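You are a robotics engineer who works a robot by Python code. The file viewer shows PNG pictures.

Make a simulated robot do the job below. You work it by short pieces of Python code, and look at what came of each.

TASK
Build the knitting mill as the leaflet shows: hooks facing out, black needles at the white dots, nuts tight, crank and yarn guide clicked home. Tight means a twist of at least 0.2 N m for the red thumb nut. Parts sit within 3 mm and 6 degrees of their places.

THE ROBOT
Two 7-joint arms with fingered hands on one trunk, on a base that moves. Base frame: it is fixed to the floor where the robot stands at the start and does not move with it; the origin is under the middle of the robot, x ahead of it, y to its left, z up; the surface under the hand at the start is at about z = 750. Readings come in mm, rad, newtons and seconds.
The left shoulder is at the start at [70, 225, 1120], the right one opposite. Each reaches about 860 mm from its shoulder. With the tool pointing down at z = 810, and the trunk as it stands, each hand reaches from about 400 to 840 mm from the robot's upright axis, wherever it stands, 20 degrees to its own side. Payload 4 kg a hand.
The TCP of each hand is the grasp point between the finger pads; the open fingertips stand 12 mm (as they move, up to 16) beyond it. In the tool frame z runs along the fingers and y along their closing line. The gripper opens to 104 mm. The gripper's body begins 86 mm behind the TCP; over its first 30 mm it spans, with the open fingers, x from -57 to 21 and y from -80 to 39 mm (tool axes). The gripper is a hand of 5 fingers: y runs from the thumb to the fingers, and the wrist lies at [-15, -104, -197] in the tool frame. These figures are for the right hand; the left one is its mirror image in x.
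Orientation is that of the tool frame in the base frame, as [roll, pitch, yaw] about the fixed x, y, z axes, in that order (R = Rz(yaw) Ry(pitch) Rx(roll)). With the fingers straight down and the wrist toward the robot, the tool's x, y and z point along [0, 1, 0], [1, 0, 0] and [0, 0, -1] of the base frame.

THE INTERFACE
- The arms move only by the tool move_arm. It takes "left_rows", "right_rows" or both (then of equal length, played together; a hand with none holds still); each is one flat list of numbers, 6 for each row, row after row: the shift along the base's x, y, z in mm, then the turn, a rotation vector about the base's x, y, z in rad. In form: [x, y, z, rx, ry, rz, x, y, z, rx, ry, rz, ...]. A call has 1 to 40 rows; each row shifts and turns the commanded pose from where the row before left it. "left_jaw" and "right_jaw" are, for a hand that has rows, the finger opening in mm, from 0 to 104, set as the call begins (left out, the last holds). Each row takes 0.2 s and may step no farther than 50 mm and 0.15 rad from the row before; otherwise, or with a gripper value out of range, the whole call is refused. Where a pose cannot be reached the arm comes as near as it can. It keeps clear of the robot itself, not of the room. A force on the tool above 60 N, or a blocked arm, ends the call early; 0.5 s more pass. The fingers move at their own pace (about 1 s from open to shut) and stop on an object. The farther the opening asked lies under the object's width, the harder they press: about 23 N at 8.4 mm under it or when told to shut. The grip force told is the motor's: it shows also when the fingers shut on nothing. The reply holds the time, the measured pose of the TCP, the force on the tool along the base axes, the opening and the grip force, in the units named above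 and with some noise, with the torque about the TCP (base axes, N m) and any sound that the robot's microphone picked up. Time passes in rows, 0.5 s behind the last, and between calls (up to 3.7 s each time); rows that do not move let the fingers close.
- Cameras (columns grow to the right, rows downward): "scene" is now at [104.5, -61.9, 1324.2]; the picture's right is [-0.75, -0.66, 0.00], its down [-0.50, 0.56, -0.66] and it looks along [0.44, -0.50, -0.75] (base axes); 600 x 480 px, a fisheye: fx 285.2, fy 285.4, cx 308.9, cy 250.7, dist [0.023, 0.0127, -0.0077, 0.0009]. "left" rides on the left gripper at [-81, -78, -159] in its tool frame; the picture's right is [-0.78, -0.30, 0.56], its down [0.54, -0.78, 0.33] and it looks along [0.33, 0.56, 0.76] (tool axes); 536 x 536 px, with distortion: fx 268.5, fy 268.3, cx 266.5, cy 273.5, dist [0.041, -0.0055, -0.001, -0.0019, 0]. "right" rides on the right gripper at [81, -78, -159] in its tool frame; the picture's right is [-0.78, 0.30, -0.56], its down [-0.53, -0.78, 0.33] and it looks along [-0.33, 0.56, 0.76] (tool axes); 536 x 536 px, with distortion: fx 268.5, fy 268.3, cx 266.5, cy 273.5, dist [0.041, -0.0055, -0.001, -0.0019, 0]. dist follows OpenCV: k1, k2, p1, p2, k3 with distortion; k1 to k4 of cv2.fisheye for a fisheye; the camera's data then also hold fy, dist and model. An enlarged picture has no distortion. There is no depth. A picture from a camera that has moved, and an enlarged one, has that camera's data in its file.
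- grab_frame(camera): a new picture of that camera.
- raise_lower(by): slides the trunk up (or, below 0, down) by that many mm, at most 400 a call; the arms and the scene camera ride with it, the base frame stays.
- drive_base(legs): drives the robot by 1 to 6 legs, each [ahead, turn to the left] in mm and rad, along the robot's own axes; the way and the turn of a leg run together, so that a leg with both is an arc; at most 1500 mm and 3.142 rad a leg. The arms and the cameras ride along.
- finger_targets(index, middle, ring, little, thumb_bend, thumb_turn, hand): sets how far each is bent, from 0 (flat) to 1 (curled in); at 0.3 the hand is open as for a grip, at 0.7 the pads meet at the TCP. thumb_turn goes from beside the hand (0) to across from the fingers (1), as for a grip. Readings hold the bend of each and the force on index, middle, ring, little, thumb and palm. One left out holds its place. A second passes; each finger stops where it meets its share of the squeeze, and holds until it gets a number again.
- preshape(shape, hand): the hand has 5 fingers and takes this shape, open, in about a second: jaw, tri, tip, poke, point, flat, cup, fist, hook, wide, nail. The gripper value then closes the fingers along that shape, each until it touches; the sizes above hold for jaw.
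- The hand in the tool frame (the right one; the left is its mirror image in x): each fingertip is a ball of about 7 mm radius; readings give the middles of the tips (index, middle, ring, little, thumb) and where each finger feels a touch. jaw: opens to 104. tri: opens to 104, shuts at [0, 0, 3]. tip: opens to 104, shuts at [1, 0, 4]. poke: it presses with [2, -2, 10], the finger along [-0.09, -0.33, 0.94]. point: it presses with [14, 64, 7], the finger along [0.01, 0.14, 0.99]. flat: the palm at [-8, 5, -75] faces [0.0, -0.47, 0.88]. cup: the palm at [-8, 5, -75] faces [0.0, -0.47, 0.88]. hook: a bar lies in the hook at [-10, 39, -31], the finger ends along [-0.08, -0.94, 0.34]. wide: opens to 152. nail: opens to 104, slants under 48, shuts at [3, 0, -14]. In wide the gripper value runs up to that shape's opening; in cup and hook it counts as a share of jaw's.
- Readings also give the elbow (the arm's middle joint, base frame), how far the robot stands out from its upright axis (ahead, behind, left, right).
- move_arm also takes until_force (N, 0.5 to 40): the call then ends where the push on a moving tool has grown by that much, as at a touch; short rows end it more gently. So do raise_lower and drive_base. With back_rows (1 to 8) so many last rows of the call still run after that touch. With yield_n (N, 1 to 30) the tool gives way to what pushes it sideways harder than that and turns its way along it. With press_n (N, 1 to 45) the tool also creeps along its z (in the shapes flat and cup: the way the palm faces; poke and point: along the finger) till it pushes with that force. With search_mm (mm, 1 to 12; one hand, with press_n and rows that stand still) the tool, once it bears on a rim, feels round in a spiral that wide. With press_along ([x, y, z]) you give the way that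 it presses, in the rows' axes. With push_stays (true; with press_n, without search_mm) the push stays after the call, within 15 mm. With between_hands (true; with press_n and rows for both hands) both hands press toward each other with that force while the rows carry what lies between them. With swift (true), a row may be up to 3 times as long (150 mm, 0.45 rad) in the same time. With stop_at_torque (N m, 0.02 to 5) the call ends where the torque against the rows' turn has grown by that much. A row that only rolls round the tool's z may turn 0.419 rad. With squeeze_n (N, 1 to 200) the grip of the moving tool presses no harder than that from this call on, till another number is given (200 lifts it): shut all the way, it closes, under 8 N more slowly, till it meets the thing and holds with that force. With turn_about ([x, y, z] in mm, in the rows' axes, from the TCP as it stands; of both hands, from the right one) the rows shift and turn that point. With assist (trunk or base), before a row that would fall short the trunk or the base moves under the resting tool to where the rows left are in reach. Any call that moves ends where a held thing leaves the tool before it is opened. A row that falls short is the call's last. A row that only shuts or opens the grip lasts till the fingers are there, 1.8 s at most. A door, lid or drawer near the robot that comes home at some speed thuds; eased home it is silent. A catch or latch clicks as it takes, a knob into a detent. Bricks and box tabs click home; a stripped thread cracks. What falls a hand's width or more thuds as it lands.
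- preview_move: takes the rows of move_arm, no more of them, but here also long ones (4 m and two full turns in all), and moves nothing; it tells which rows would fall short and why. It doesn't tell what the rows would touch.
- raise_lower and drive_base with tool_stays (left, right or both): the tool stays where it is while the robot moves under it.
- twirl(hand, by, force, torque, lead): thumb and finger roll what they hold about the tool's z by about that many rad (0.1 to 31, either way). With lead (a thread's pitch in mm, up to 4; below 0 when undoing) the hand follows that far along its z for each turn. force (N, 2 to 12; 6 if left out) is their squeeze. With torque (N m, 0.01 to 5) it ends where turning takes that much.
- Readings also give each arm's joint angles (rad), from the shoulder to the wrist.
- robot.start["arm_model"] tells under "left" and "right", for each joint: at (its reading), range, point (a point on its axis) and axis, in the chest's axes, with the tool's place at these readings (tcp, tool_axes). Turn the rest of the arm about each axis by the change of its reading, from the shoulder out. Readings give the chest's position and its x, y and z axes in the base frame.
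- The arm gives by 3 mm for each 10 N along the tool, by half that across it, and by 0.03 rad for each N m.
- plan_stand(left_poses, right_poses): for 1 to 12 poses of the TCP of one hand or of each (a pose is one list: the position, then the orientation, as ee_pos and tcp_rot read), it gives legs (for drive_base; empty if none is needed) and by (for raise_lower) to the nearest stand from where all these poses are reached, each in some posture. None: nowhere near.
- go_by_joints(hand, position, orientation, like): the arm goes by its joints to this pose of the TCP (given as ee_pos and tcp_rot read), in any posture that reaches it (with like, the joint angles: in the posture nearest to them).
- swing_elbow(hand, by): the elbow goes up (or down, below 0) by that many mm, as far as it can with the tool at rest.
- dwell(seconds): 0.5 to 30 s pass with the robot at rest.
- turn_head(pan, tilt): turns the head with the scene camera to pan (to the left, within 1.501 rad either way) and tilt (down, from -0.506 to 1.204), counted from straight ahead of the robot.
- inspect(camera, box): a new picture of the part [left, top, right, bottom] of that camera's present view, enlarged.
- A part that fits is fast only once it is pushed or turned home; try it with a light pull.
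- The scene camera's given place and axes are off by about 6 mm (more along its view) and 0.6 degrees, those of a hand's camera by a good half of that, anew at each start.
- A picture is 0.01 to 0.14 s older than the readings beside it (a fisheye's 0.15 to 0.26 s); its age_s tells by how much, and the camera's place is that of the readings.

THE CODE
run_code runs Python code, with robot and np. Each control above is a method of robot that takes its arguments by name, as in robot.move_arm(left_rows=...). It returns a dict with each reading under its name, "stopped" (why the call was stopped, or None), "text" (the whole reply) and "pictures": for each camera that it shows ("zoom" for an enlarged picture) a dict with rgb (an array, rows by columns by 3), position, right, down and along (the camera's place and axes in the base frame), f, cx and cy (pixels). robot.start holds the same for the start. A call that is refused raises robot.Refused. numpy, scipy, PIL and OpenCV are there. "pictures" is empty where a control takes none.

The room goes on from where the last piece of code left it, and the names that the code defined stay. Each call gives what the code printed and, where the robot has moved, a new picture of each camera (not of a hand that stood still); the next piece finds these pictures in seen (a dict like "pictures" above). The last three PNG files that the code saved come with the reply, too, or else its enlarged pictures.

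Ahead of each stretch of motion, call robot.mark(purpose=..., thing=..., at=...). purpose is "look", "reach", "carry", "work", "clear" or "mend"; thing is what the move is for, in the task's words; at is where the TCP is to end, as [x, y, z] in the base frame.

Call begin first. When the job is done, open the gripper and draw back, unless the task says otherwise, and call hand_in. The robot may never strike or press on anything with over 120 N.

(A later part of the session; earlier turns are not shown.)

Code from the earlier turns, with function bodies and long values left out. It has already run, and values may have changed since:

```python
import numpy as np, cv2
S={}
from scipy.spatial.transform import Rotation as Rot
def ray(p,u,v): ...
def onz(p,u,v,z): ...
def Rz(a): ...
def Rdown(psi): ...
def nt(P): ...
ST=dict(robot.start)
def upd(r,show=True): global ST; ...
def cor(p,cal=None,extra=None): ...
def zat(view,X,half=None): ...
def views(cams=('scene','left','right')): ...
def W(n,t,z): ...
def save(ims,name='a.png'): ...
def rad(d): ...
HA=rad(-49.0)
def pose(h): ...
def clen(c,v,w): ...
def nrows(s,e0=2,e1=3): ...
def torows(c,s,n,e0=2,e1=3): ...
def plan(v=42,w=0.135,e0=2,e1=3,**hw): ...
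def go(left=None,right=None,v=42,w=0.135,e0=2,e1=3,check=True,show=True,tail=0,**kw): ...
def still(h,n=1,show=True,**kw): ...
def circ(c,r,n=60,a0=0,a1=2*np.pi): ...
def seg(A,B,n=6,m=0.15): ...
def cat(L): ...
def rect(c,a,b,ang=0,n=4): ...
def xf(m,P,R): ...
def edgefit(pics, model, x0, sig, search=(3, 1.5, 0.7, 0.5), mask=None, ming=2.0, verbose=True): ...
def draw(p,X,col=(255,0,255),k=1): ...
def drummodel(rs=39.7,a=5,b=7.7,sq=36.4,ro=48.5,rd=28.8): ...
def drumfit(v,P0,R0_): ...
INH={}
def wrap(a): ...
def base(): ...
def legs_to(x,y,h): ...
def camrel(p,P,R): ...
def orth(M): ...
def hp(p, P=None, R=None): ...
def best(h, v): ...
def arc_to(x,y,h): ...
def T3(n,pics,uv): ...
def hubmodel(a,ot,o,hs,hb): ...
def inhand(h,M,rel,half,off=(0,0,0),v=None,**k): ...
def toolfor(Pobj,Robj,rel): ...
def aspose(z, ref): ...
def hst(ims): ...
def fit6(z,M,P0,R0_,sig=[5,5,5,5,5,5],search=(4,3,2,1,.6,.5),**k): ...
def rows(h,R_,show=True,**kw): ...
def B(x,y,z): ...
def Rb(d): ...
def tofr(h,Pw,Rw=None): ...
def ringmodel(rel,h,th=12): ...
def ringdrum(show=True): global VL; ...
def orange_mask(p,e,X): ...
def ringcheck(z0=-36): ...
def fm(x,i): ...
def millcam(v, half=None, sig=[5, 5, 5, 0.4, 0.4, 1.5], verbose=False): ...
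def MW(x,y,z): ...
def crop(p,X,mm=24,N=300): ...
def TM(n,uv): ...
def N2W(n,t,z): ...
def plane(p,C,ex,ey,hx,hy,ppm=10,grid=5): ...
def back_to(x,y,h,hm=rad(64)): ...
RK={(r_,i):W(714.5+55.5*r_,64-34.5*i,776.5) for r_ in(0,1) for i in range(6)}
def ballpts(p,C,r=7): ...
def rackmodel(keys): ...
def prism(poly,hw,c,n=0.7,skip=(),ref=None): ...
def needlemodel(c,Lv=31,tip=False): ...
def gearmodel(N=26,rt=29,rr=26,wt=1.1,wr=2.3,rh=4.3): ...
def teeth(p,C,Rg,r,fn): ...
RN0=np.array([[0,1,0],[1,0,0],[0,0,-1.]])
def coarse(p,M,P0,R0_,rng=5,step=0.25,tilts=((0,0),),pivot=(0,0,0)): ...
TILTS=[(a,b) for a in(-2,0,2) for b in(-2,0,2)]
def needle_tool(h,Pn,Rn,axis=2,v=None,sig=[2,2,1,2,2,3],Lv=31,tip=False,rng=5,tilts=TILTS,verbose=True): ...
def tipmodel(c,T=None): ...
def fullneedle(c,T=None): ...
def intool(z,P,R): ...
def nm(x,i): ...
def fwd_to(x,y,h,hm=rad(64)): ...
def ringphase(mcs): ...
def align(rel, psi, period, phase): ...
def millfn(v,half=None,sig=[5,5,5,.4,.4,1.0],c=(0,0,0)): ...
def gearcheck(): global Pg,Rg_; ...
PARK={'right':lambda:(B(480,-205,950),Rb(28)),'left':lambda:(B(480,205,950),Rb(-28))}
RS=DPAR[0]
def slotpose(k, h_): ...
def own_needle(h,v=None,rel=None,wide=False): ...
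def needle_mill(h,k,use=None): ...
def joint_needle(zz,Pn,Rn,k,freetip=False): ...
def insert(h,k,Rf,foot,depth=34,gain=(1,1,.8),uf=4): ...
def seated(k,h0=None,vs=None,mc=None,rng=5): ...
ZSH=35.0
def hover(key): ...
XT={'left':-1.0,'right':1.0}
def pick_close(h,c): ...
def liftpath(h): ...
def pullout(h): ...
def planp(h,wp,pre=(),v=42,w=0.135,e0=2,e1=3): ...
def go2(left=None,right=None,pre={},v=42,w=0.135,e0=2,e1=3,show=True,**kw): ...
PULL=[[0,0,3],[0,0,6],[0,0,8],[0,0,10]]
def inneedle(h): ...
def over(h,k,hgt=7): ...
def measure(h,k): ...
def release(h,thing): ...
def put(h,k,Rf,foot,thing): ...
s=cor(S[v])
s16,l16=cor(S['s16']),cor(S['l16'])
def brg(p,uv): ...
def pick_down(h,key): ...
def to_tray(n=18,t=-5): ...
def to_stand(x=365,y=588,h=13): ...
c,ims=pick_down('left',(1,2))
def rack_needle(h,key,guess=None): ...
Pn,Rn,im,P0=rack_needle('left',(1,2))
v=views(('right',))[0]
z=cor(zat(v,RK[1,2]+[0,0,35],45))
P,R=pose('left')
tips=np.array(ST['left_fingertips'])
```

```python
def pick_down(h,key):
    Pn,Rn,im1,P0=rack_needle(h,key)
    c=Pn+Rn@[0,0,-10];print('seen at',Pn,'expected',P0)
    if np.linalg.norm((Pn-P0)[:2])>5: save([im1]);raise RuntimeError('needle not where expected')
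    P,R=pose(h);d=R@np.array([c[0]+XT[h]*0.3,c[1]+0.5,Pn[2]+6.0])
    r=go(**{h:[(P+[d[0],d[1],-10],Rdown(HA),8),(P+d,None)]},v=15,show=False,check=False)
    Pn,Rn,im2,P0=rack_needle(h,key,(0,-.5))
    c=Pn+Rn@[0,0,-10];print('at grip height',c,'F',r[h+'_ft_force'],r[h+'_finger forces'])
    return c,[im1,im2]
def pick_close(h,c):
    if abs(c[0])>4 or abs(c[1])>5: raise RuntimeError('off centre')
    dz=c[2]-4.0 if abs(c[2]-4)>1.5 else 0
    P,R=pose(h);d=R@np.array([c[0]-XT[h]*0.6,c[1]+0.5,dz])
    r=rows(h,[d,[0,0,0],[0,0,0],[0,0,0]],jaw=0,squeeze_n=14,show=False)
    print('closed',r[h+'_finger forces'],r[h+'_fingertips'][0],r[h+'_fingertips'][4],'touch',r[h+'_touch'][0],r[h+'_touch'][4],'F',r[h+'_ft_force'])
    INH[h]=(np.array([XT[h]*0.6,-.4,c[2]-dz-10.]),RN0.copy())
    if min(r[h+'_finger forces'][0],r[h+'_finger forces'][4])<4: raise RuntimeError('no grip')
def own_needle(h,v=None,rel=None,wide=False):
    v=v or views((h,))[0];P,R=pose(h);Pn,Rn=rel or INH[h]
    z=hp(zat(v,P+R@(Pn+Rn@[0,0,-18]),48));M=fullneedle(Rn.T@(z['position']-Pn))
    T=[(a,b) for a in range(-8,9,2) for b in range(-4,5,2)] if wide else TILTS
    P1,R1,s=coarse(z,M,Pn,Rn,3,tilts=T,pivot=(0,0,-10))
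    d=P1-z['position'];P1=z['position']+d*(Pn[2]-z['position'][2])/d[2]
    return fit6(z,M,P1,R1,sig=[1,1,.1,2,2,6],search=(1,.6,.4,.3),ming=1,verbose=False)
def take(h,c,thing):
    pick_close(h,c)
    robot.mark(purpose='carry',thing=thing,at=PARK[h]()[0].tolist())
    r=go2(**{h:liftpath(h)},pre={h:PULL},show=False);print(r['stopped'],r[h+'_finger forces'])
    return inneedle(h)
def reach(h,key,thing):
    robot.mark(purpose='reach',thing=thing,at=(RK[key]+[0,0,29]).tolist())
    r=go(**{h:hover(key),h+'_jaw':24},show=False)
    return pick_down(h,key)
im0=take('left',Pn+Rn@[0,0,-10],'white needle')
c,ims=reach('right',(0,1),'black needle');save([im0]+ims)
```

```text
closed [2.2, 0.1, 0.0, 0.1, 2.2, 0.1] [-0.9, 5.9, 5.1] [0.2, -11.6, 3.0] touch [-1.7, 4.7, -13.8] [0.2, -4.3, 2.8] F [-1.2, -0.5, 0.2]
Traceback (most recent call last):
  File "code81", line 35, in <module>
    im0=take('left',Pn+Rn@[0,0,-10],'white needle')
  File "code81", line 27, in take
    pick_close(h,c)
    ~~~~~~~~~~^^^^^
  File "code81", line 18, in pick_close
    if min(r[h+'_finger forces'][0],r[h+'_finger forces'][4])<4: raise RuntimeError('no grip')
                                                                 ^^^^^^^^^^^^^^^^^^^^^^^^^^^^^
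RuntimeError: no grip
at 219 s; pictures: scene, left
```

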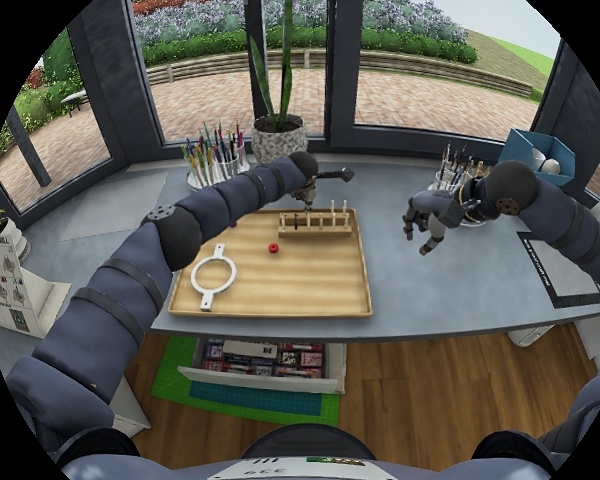

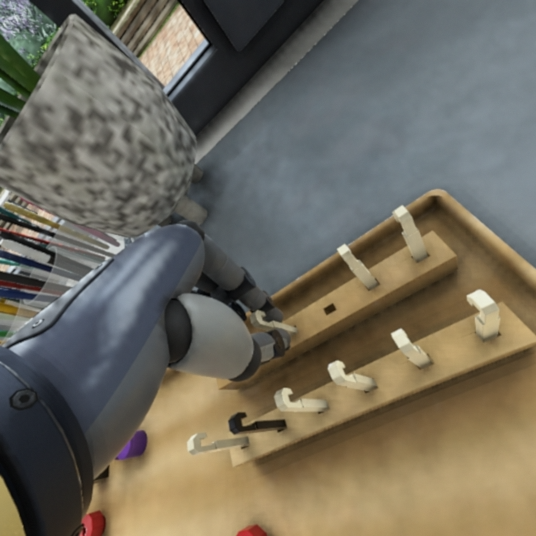

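```python
print(ST['left_grip_force'],ST['left_finger_gap'])
r=still('left',2);print(r['left_touch'])
Pn,Rn,im,P0=rack_needle('left',(1,2),(0,-1));print(Pn,np.degrees(Rot.from_matrix(RN0.T@Rn).as_rotvec()))
v=views(('right',))[0];save([im,zat(v,RK[1,2]+[0,0,35],45)['rgb']])
```

```text
12.3 0.0
t=219.8 stopped=None base=[9.4, -20.1, -0.857] chest=[13.4, -21.3, 1119.7]
 left: [501.6, -584.6, 806.0] yaw=-49.2 tilt=0.5 F=[0.7, 0.1, 0.1] T=[-0.01, -0.01, 0.03] gap=1.3 grip=14.1 ff=[13.8, 0.0, 0.0, 0.0, 13.3, 0.1] q=[1.37, -0.03, -1.56, 0.66, 0.93, -0.96, 0.89]
 left joints allow a turn about the tool's z of: [0.698, -0.349]
 tips [[-1.7, 5.2, 3.8], [7.7, -2.3, -55.8], [24.6, -5.9, -62.9], [36.2, -6.8, -68.7], [0.7, -8.8, 1.4]]
[[-0.3, 0.3, 3.5], None, None, None, [0.2, -4.3, 1.8]]
[ 0.24 -1.05 -5.58] [ -0.4   -1.01 -12.15]
at 220 s; pictures: scene, a.png
```

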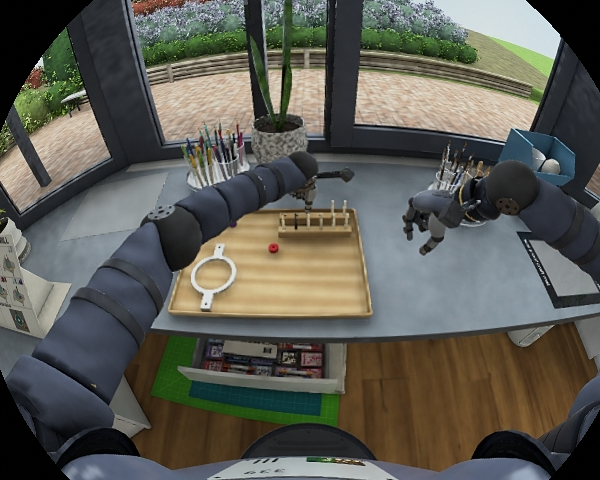

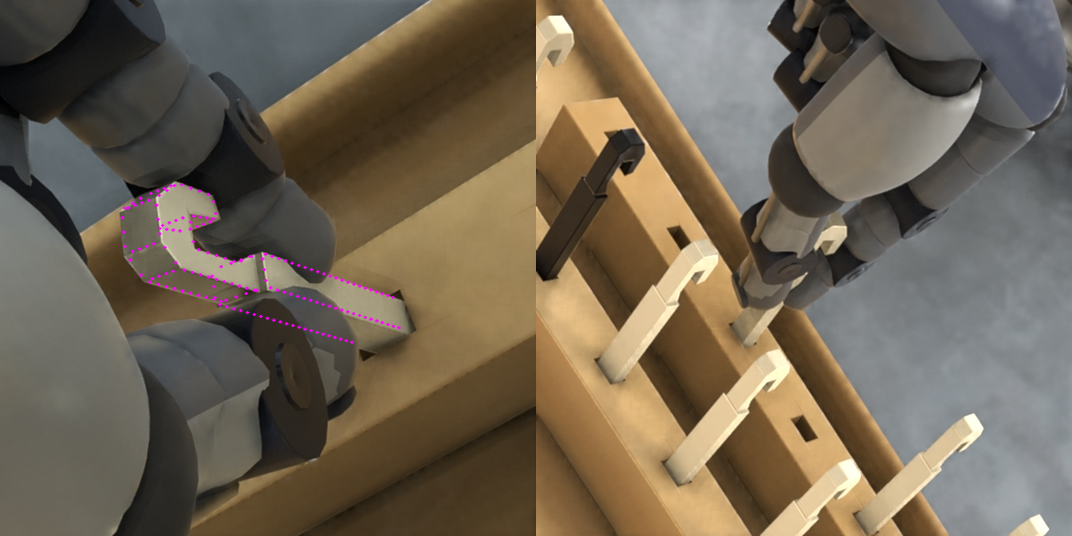

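```python
INH['left']=(Pn,Rn)
def pick_down(h,key):
    Pn,Rn,im1,P0=rack_needle(h,key)
    c=Pn+Rn@[0,0,-10];print('seen at',Pn,'expected',P0)
    if np.linalg.norm((Pn-P0)[:2])>5: save([im1]);raise RuntimeError('needle not where expected')
    P,R=pose(h);d=R@np.array([c[0]+XT[h]*0.3,c[1]+0.5,Pn[2]+7.2])
    r=go(**{h:[(P+[d[0],d[1],-10],Rdown(HA),8),(P+d,None)]},v=15,show=False,check=False)
    Pn,Rn,im2,P0=rack_needle(h,key,(0,-.5))
    c=Pn+Rn@[0,0,-10];print('at grip height',c,'F',r[h+'_ft_force'],r[h+'_finger forces'])
    return c,[im1,im2]
def pick_close(h,c):
    if abs(c[0])>4 or abs(c[1])>5: raise RuntimeError('off centre')
    dz=c[2]-2.8 if abs(c[2]-2.8)>1.3 else 0
    P,R=pose(h);d=R@np.array([c[0]-XT[h]*0.6,c[1]+0.5,dz])
    r=rows(h,[d]+[[0,0,0]]*4,jaw=0,squeeze_n=14,show=False)
    if min(r[h+'_finger forces'][0],r[h+'_finger forces'][4])<8: r=still(h,2,show=False)
    print('closed',r[h+'_finger forces'],r[h+'_fingertips'][0],r[h+'_fingertips'][4],'touch',r[h+'_touch'][0],r[h+'_touch'][4],'F',r[h+'_ft_force'])
    INH[h]=(np.array([XT[h]*0.6,-.4,c[2]-dz-10.]),RN0@Rz(XT[h]*rad(6)))
    if min(r[h+'_finger forces'][0],r[h+'_finger forces'][4])<6: raise RuntimeError('no grip')
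robot.mark(purpose='carry',thing='white needle',at=PARK['left']()[0].tolist())
r=go2(left=liftpath('left'),pre={'left':PULL},show=False);print(r['stopped'],r['left_finger forces'])
im0=inneedle('left')
c,ims=reach('right',(0,1),'black needle');save([im0]+ims)
```

```text
None [13.0, 0.0, 0.1, 0.0, 12.9, 0.0]
left needle in hand [-0.39 -1.68 -5.63] rot [-0.13 -1.61 -4.15]
seen at [-0.72  1.49 41.09] expected [-0.31  1.74 41.09]
at grip height [ 0.57 -1.9   2.12] F [-0.3, -0.4, -0.3] [0.1, 0.1, 0.0, 0.1, 0.1, 0.0]
at 228 s; pictures: scene, right, left, a.png
```

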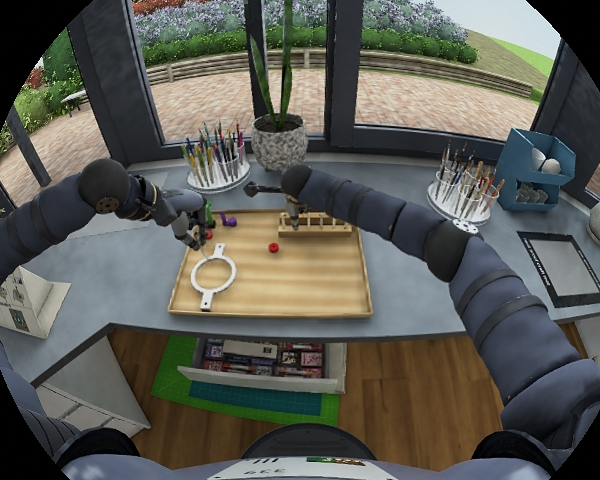

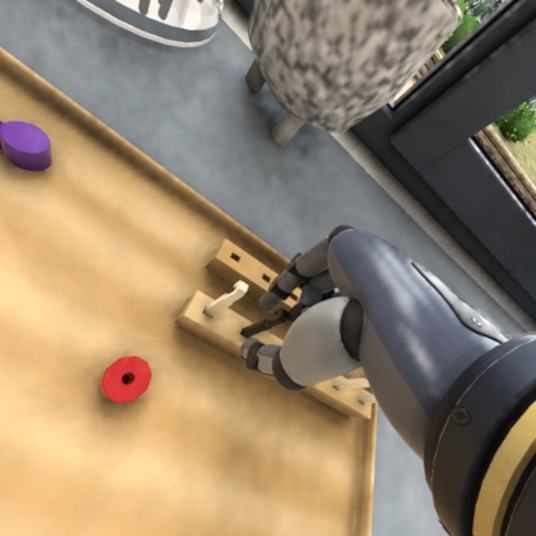

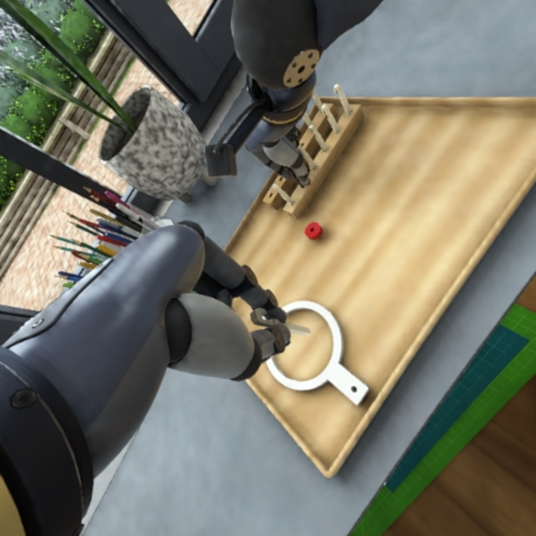

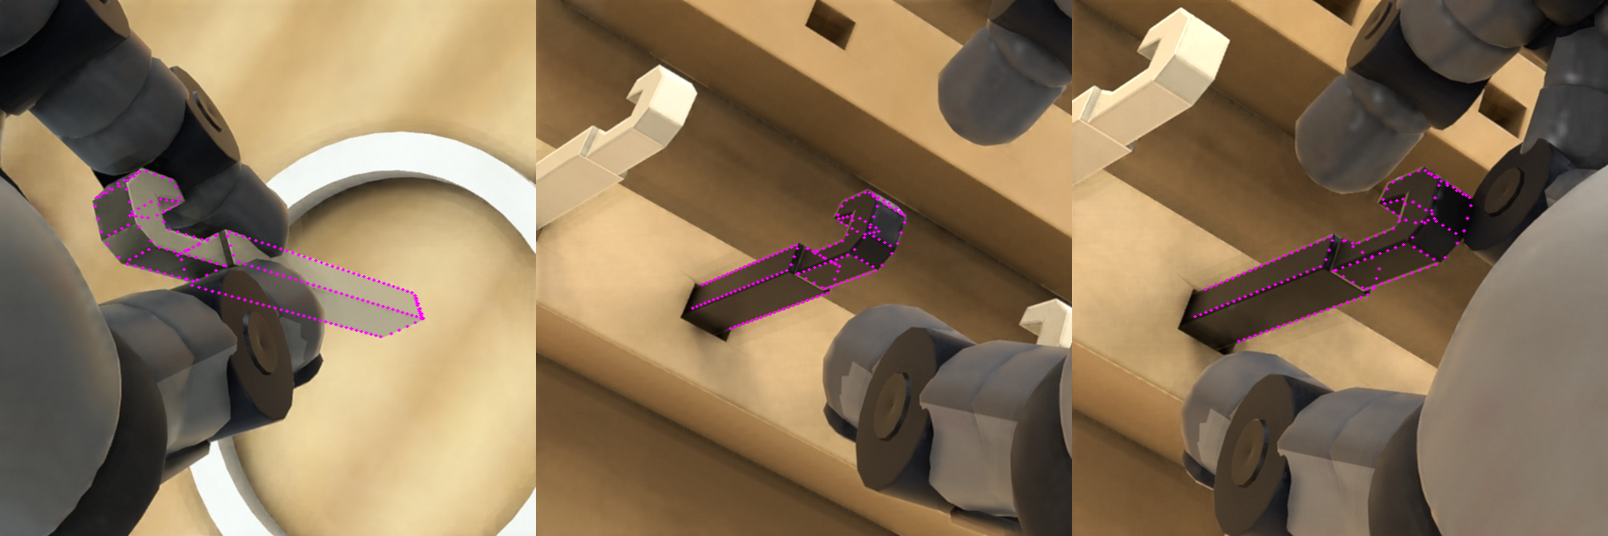

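```python
im0=take('right',c,'black needle')
robot.mark(purpose='carry',thing='black needle',at=MW(-RS,0,14).tolist())
to_stand()
def bring(h,k,thing):
    robot.mark(purpose='carry',thing=thing,at=MW(*(Rz(k*np.pi/6)@[RS,0,14])).tolist())
    im0=inneedle(h)
    r=go(**{h:over(h,k,8)},v=38,w=0.125,show=False);print(r['stopped'],r[h+'_joint angles'])
    im0=inneedle(h)
    Rf,foot,im,ims=measure(h,k);return Rf,foot,im
Rf,foot,im=bring('right',6,'black needle');save([im])
```

```text
closed [13.2, 0.0, 0.1, 0.0, 13.2, 0.0] [0.1, 5.9, 3.9] [-0.1, -7.7, 3.6] touch [0.8, 2.1, 2.9] [-0.5, -3.0, 2.8] F [0.1, 0.3, 0.5]
None [13.6, 0.0, 0.0, 0.1, 13.5, 0.1]
right needle in hand [-0.27  1.59 -7.91] rot [0.8  3.19 8.38]
at stand [372.7, 579.6, 1118.9] 12.9 None
right needle in hand [-0.29  1.96 -7.94] rot [1.74 2.6  5.94]
None [1.391, 0.099, -1.216, 0.895, 1.854, -1.433, -1.213]
right needle in hand [-0.68  1.85 -7.98] rot [1.44 2.59 6.72]
coarse [1.07 0.77 2.13] [0.26 0.07 0.21]
fit [-39.14   1.04  65.6    0.11  -0.01  -1.4 ] sd [0.01 0.01 0.02 0.02 0.02 0.15] n 636 inl 338
foot off (radial,tangential,height) [-0.68 -1.46 10.2 ] rot err deg [-0.43 -0.01 -0.65]
at 247 s; pictures: scene, right, left, a.png
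```

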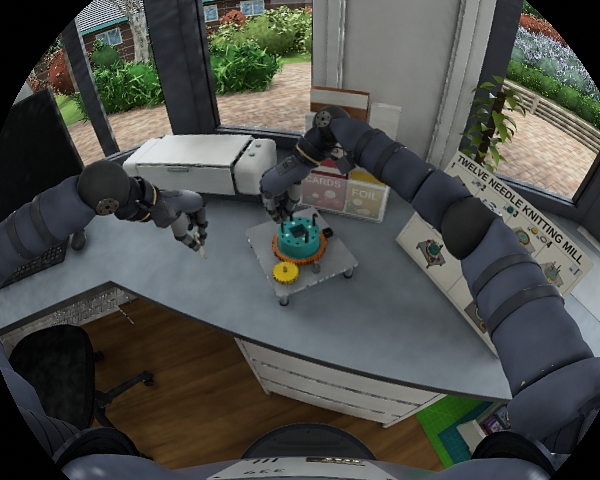

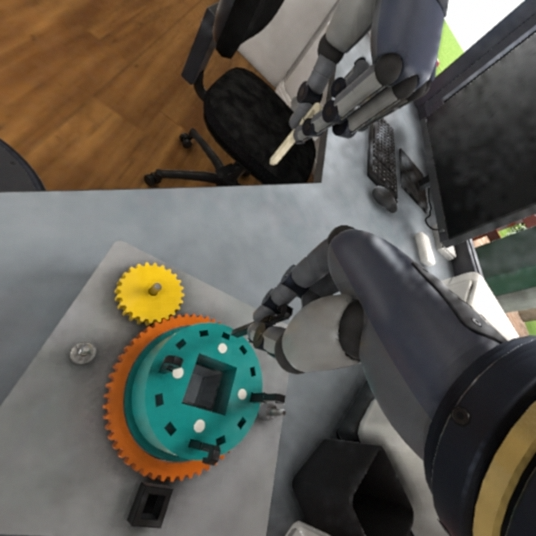

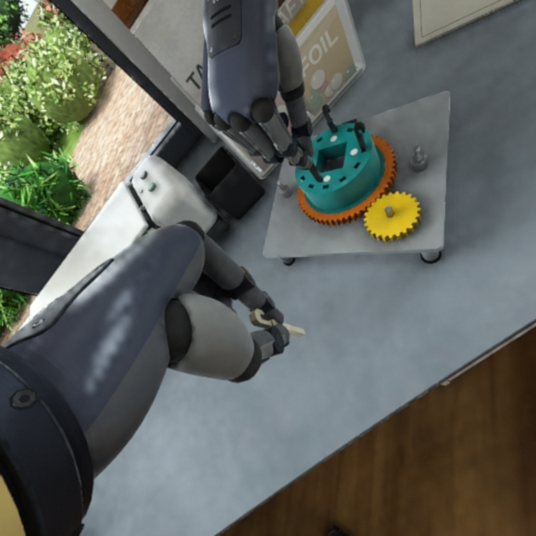

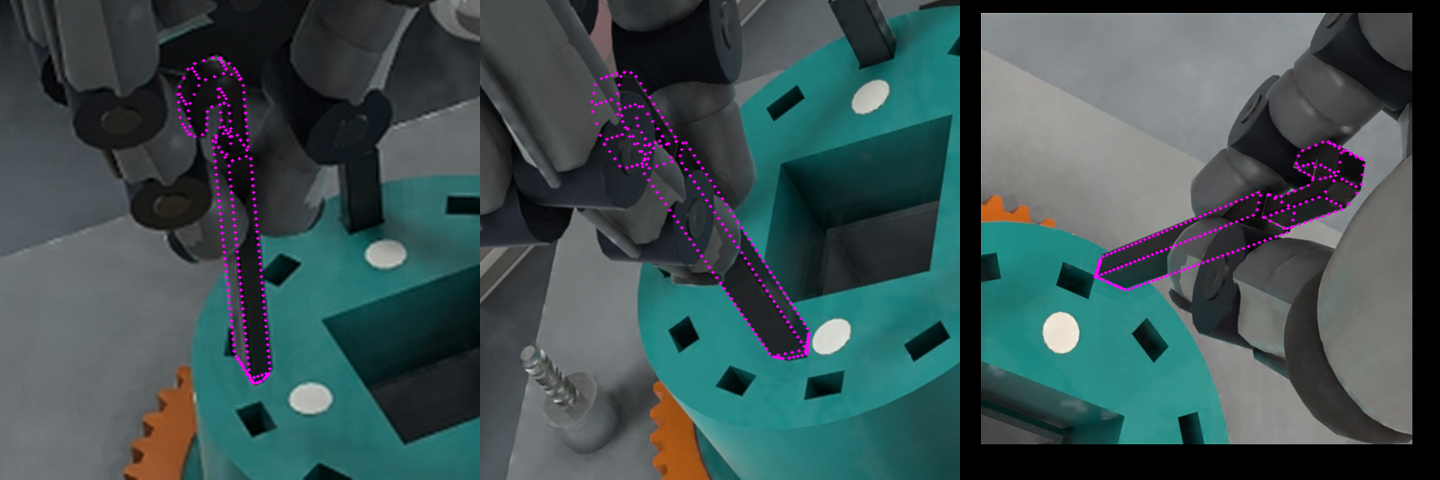

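```python
put('right',6,Rf,foot,'black needle')
im1=seated(6,17.6)
Rf,foot,im=bring('left',1,'white needle');save([im]);save([im1],'b.png')
```

```text
t=250.6 stopped=stopped in row 15 (right hand): the force on the tool changed by as much as was asked; the commanded pose now lies on the row's line, as far along as the tool got base=[374.1, 584.6, 0.224] chest=[370.6, 581.1, 1117.5]
 right: [928.7, 766.1, 867.7] yaw=124.7 tilt=3.1 F=[0.8, 0.4, 0.7] T=[0.0, 0.0, 0.0] gap=0.0 grip=14.2 ff=[13.0, 0.0, 0.0, 0.0, 14.0, 0.0] q=[1.32, 0.09, -1.22, 0.86, 1.82, -1.4, -1.27]
 right joints allow a turn about the tool's z of: [3.491, -0.349] | stopped in row 15 (right hand): the force on the tool changed by as much as was asked; the commanded pose now lies on the row's line, as far along as the tool got
went down 42.8 depth about 32.6
slot 6 shoulder [ 0.49 -0.3  17.89] rot [ 0.28 -0.65 -2.83] score 8.54
left needle in hand [ 0.27 -1.57 -5.68] rot [ 0.88 -2.81 -3.79]
None [1.559, 0.34, -1.557, 1.379, 1.232, -1.065, 0.618]
left needle in hand [ 0.36 -1.52 -5.74] rot [ 0.68 -2.67 -4.22]
coarse [-1.08 -0.62  0.34] [0.33 0.12 0.31]
fit [34.42 17.84 64.08  0.37 -0.12  0.4 ] sd [0.01 0.03 0.03 0.03 0.02 0.15] n 639 inl 357
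foot off (radial,tangential,height) [-0.91 -1.34  8.68] rot err deg [ 0.44 -0.19 -0.23]
at 259 s; pictures: scene, right, left, a.png, b.png
```

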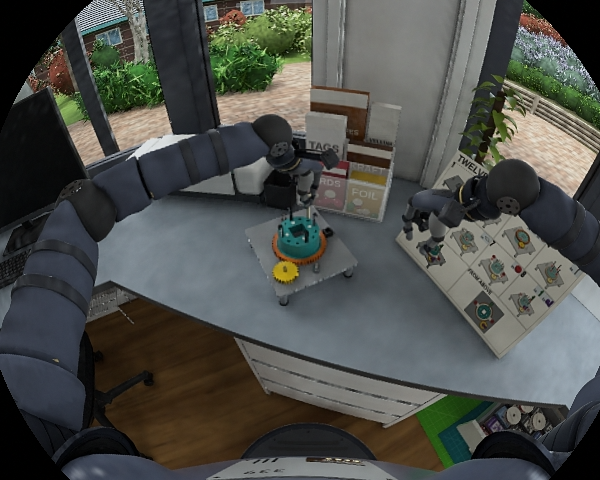

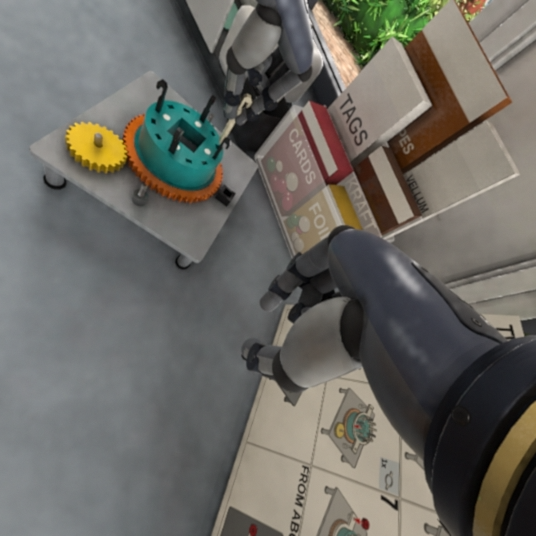

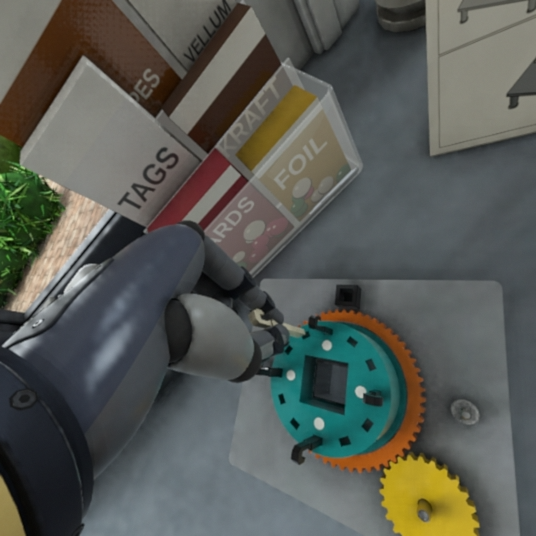

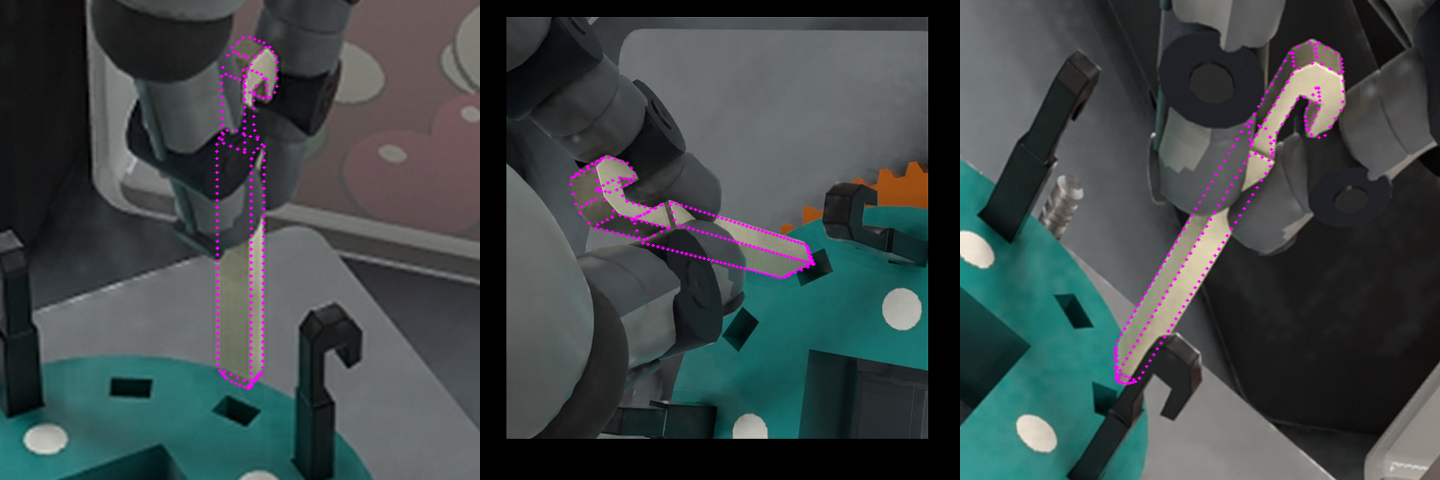

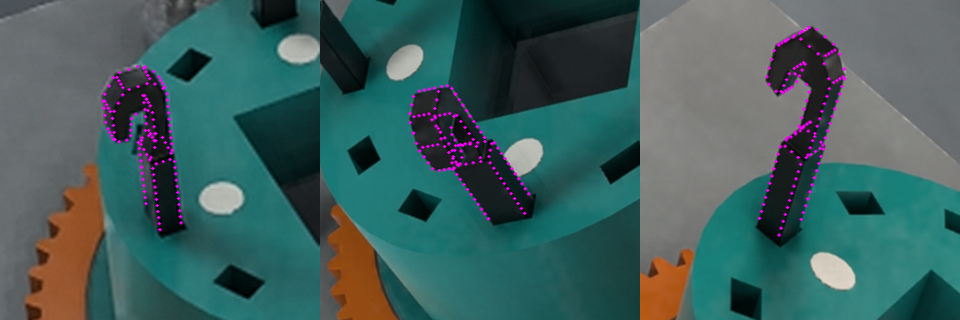

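```python
put('left',1,Rf,foot,'white needle')
im1=seated(1,17.6);save([im1],'b.png')
robot.mark(purpose='reach',thing='white needle',at=(RK[0,0]+[0,0,28]).tolist())
to_tray(18,-20)
c,ims=reach('left',(0,0),'white needle');save(ims)
```

```text
t=261.9 stopped=None base=[374.1, 584.6, 0.224] chest=[371.6, 580.7, 1117.2]
 left: [995.8, 722.8, 867.5] yaw=-16.2 tilt=3.2 F=[0.0, -0.3, -0.1] T=[0.01, 0.02, -0.02] gap=0.0 grip=14.6 ff=[13.1, 0.0, 0.0, 0.0, 13.2, 0.1] q=[1.48, 0.33, -1.58, 1.35, 1.18, -1.0, 0.62]
 left joints allow a turn about the tool's z of: [1.222, -1.745]
went down 46.1 depth about 37.4
slot 1 shoulder [ 0.58 -0.37 17.79] rot [-0.18  1.47  0.82] score 7.47
at tray [   9.61  -45.19 1114.3 ] -51.7 None 
seen at [-3.11 -0.36 38.92] expected [-1.66  0.57 38.93]
at grip height [1.68 0.02 3.33] F [-0.7, 0.0, -0.1] [0.0, 0.1, 0.1, 0.0, 0.0, 0.0]
at 280 s; pictures: scene, right, left, b.png, a.png
```

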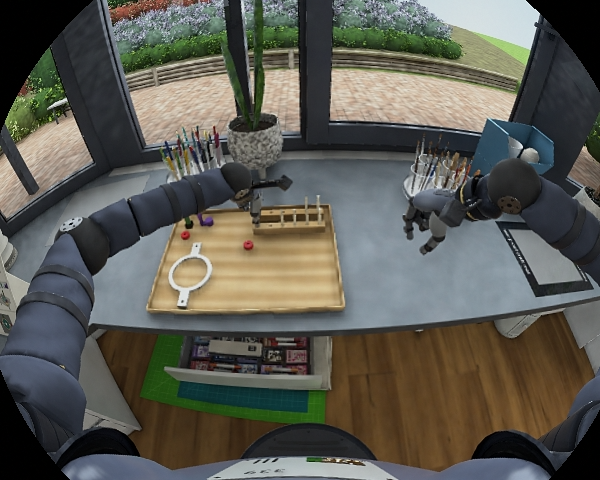

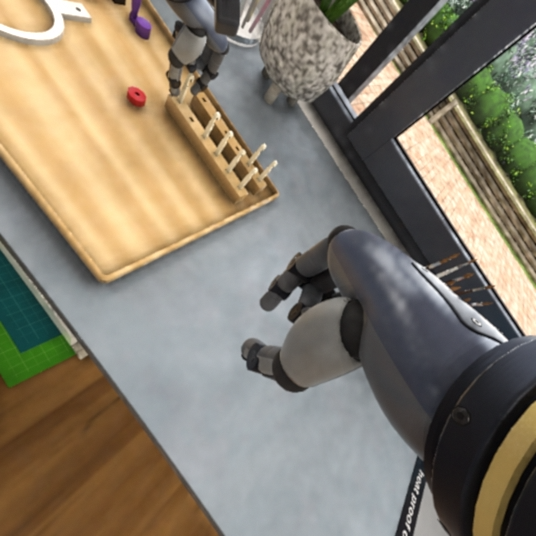

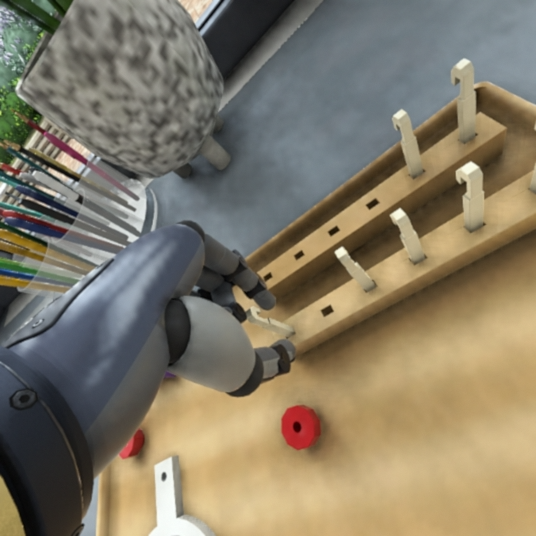

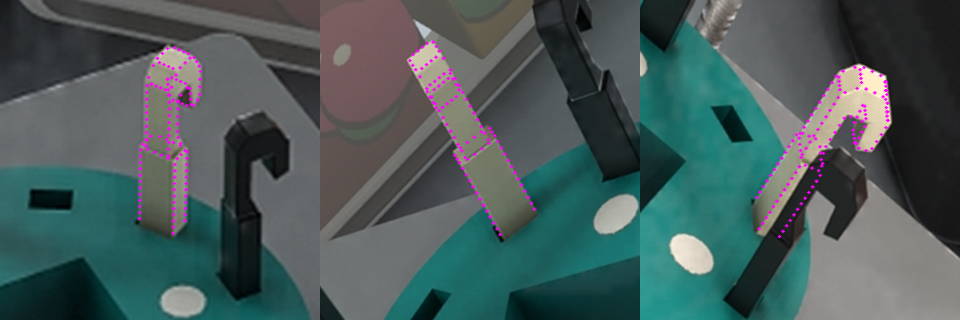

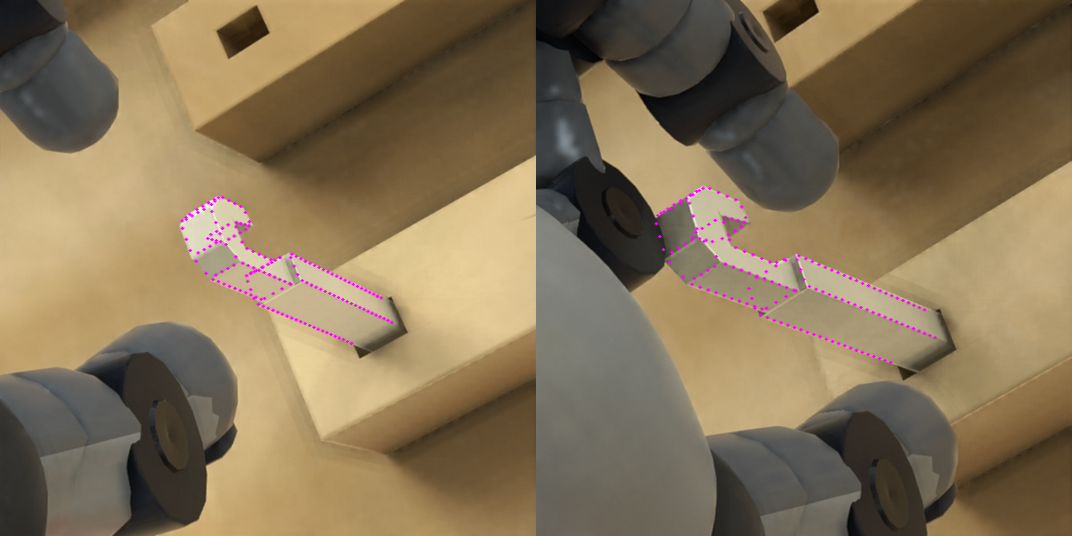

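```python
im0=take('left',c,'white needle')
c,ims=reach('right',(1,4),'white needle');save([im0]+ims[1:])
```

```text
closed [8.6, 0.0, 0.1, 0.1, 8.7, 0.0] [-3.0, 3.3, 3.6] [-0.1, -10.0, 2.7] touch [-2.8, 0.1, 4.1] [-1.5, -4.5, 3.4] F [0.7, 0.7, 0.9]
None [13.4, 0.0, 0.0, 0.0, 13.4, 0.0]
left needle in hand [-1.06 -2.73 -6.71] rot [  0.15  -1.37 -10.01]
seen at [ 1.8  -1.42 37.75] expected [-0.03 -1.58 37.76]
at grip height [-0.81  0.87  3.  ] F [-0.1, 0.0, 0.3] [0.0, 0.1, 0.1, 0.0, 0.1, 0.1]
at 290 s; pictures: scene, right, left, a.png
```

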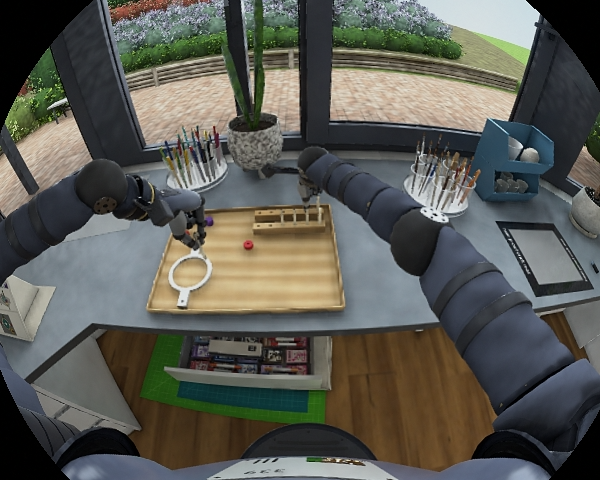

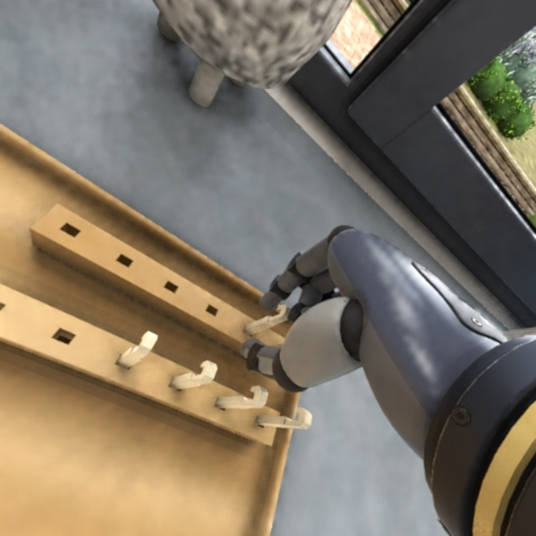

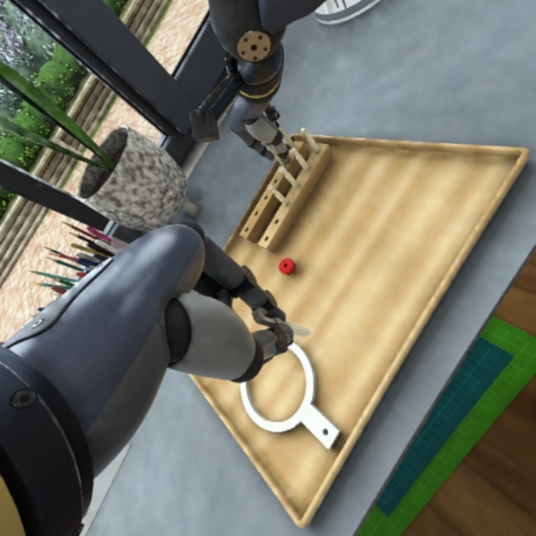

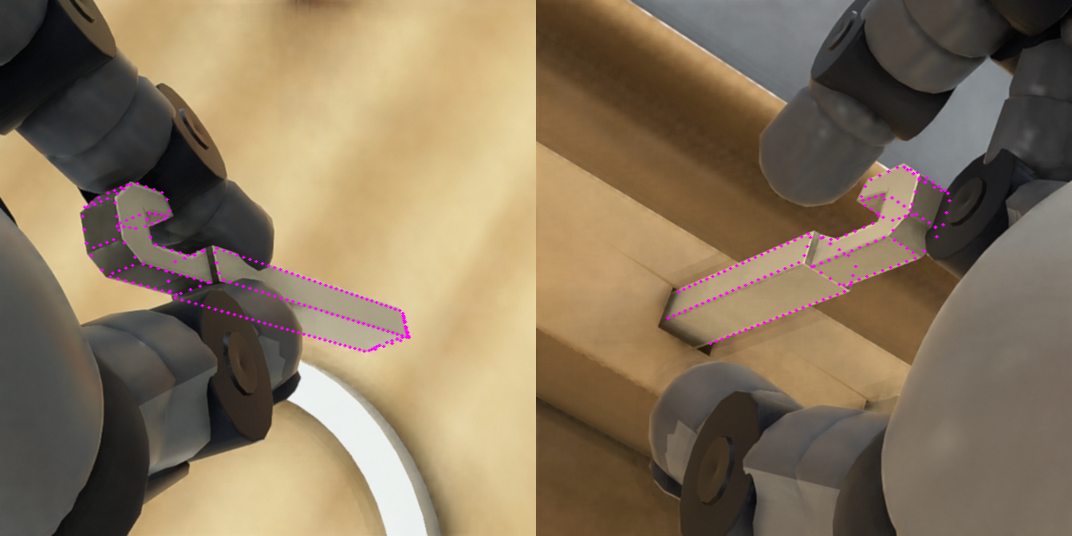

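```python
im0=take('right',c,'white needle')
robot.mark(purpose='carry',thing='white needles',at=MW(*(Rz(rad(60))@[RS,0,14])).tolist())
to_stand()
Rf,foot,im=bring('right',2,'white needle');save([im])
```

```text
closed [12.0, 0.0, 0.0, 0.1, 12.0, 0.0] [2.0, 5.1, 3.5] [-0.7, -9.3, 3.0] touch [1.3, 1.1, 3.5] [0.3, -2.6, 2.2] F [1.4, 0.9, -0.8]
None [12.6, 0.0, 0.1, 0.0, 12.5, 0.0]
right needle in hand [ 1.8  -1.23 -7.03] rot [-1.06 -0.41  3.99]
at stand [342.5, 599.3, 1113.5] 15.0 None
right needle in hand [ 0.43 -0.42 -7.06] rot [0.24 2.05 9.1 ]
None [1.471, 0.225, -1.45, 1.319, 0.789, -1.475, 1.332]
right needle in hand [ 0.88 -0.46 -7.13] rot [0.1  2.15 4.56]
coarse [-0.14  0.43 -0.59] [0.98 0.98 0.05]
fit [18.6  37.01 64.32 -0.04 -0.05  0.03] sd [0.02 0.01 0.02 0.02 0.03 0.17] n 618 inl 297
foot off (radial,tangential,height) [1.55 2.17 8.92] rot err deg [-0.23 -0.03 -4.33]
at 310 s; pictures: scene, right, left, a.png
```

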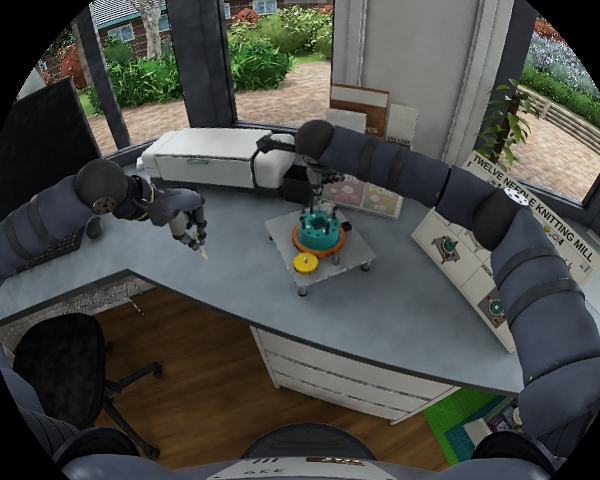

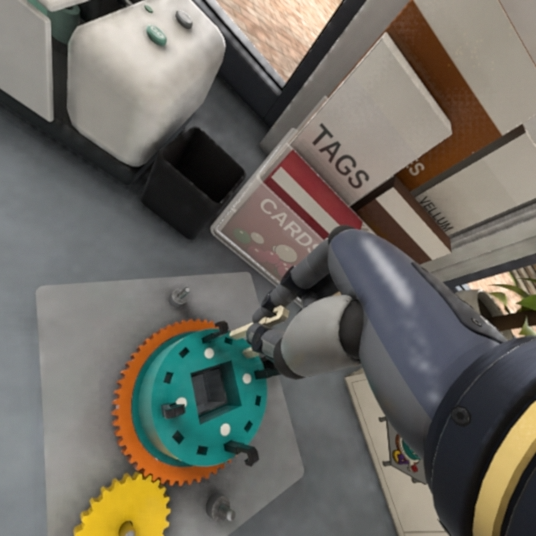

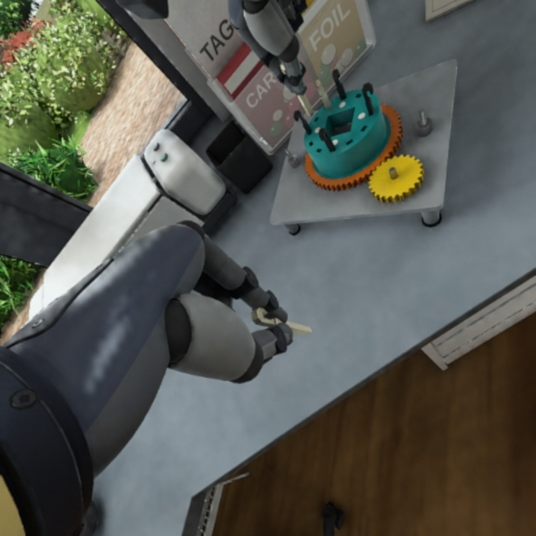

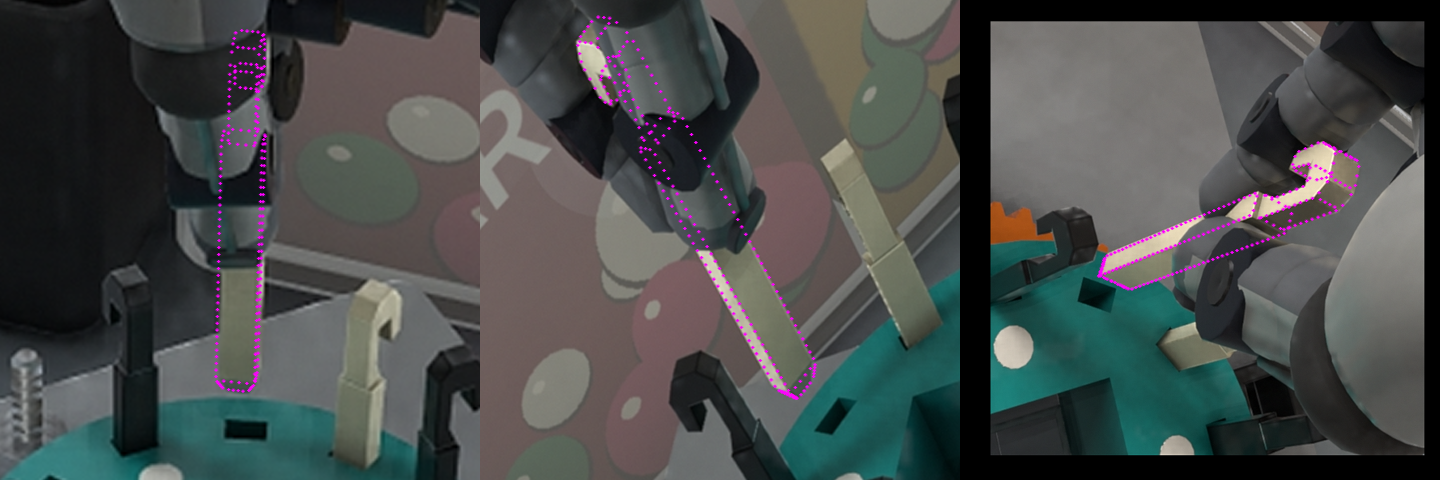

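```python
put('right',2,Rf,foot,'white needle')
im1=seated(2,17.6)
Rf,foot,im=bring('left',11,'white needle');save([im]);save([im1],'b.png')
```

```text
t=313.2 stopped=None base=[343.0, 599.5, 0.263] chest=[342.4, 600.6, 1114.5]
 right: [994.4, 741.7, 867.9] yaw=4.3 tilt=2.0 F=[-0.2, -0.4, -0.1] T=[-0.01, 0.03, 0.01] gap=2.4 grip=14.2 ff=[11.8, 0.1, 0.0, 0.0, 11.8, 0.0] q=[1.4, 0.25, -1.47, 1.34, 0.74, -1.39, 1.32]
 right joints allow a turn about the tool's z of: [1.222, -1.92]
went down 44.0 depth about 35.1
slot 2 shoulder [ 0.44 -0.26 17.78] rot [-0.37 -0.04 -1.4 ] score 8.18
left needle in hand [-2.04 -1.97 -6.73] rot [ 5.48 -7.19  6.52]
None [1.609, -0.248, -1.356, 0.202, 1.906, -1.587, -1.255]
left needle in hand [-0.55 -2.71 -6.78] rot [ 1.86 -3.25 -4.54]
coarse [-1.24  0.34 -0.72] [0.85 0.64 0.46]
fit [ 29.99 -17.96  94.06  -0.23  -0.11  -0.35] sd [0.01 0.01 0.02 0.03 0.02 0.19] n 641 inl 257
foot off (radial,tangential,height) [-8.58 -3.78 38.88] rot err deg [ -3.68   3.51 -10.73]
at 321 s; pictures: scene, right, left, a.png, b.png
```

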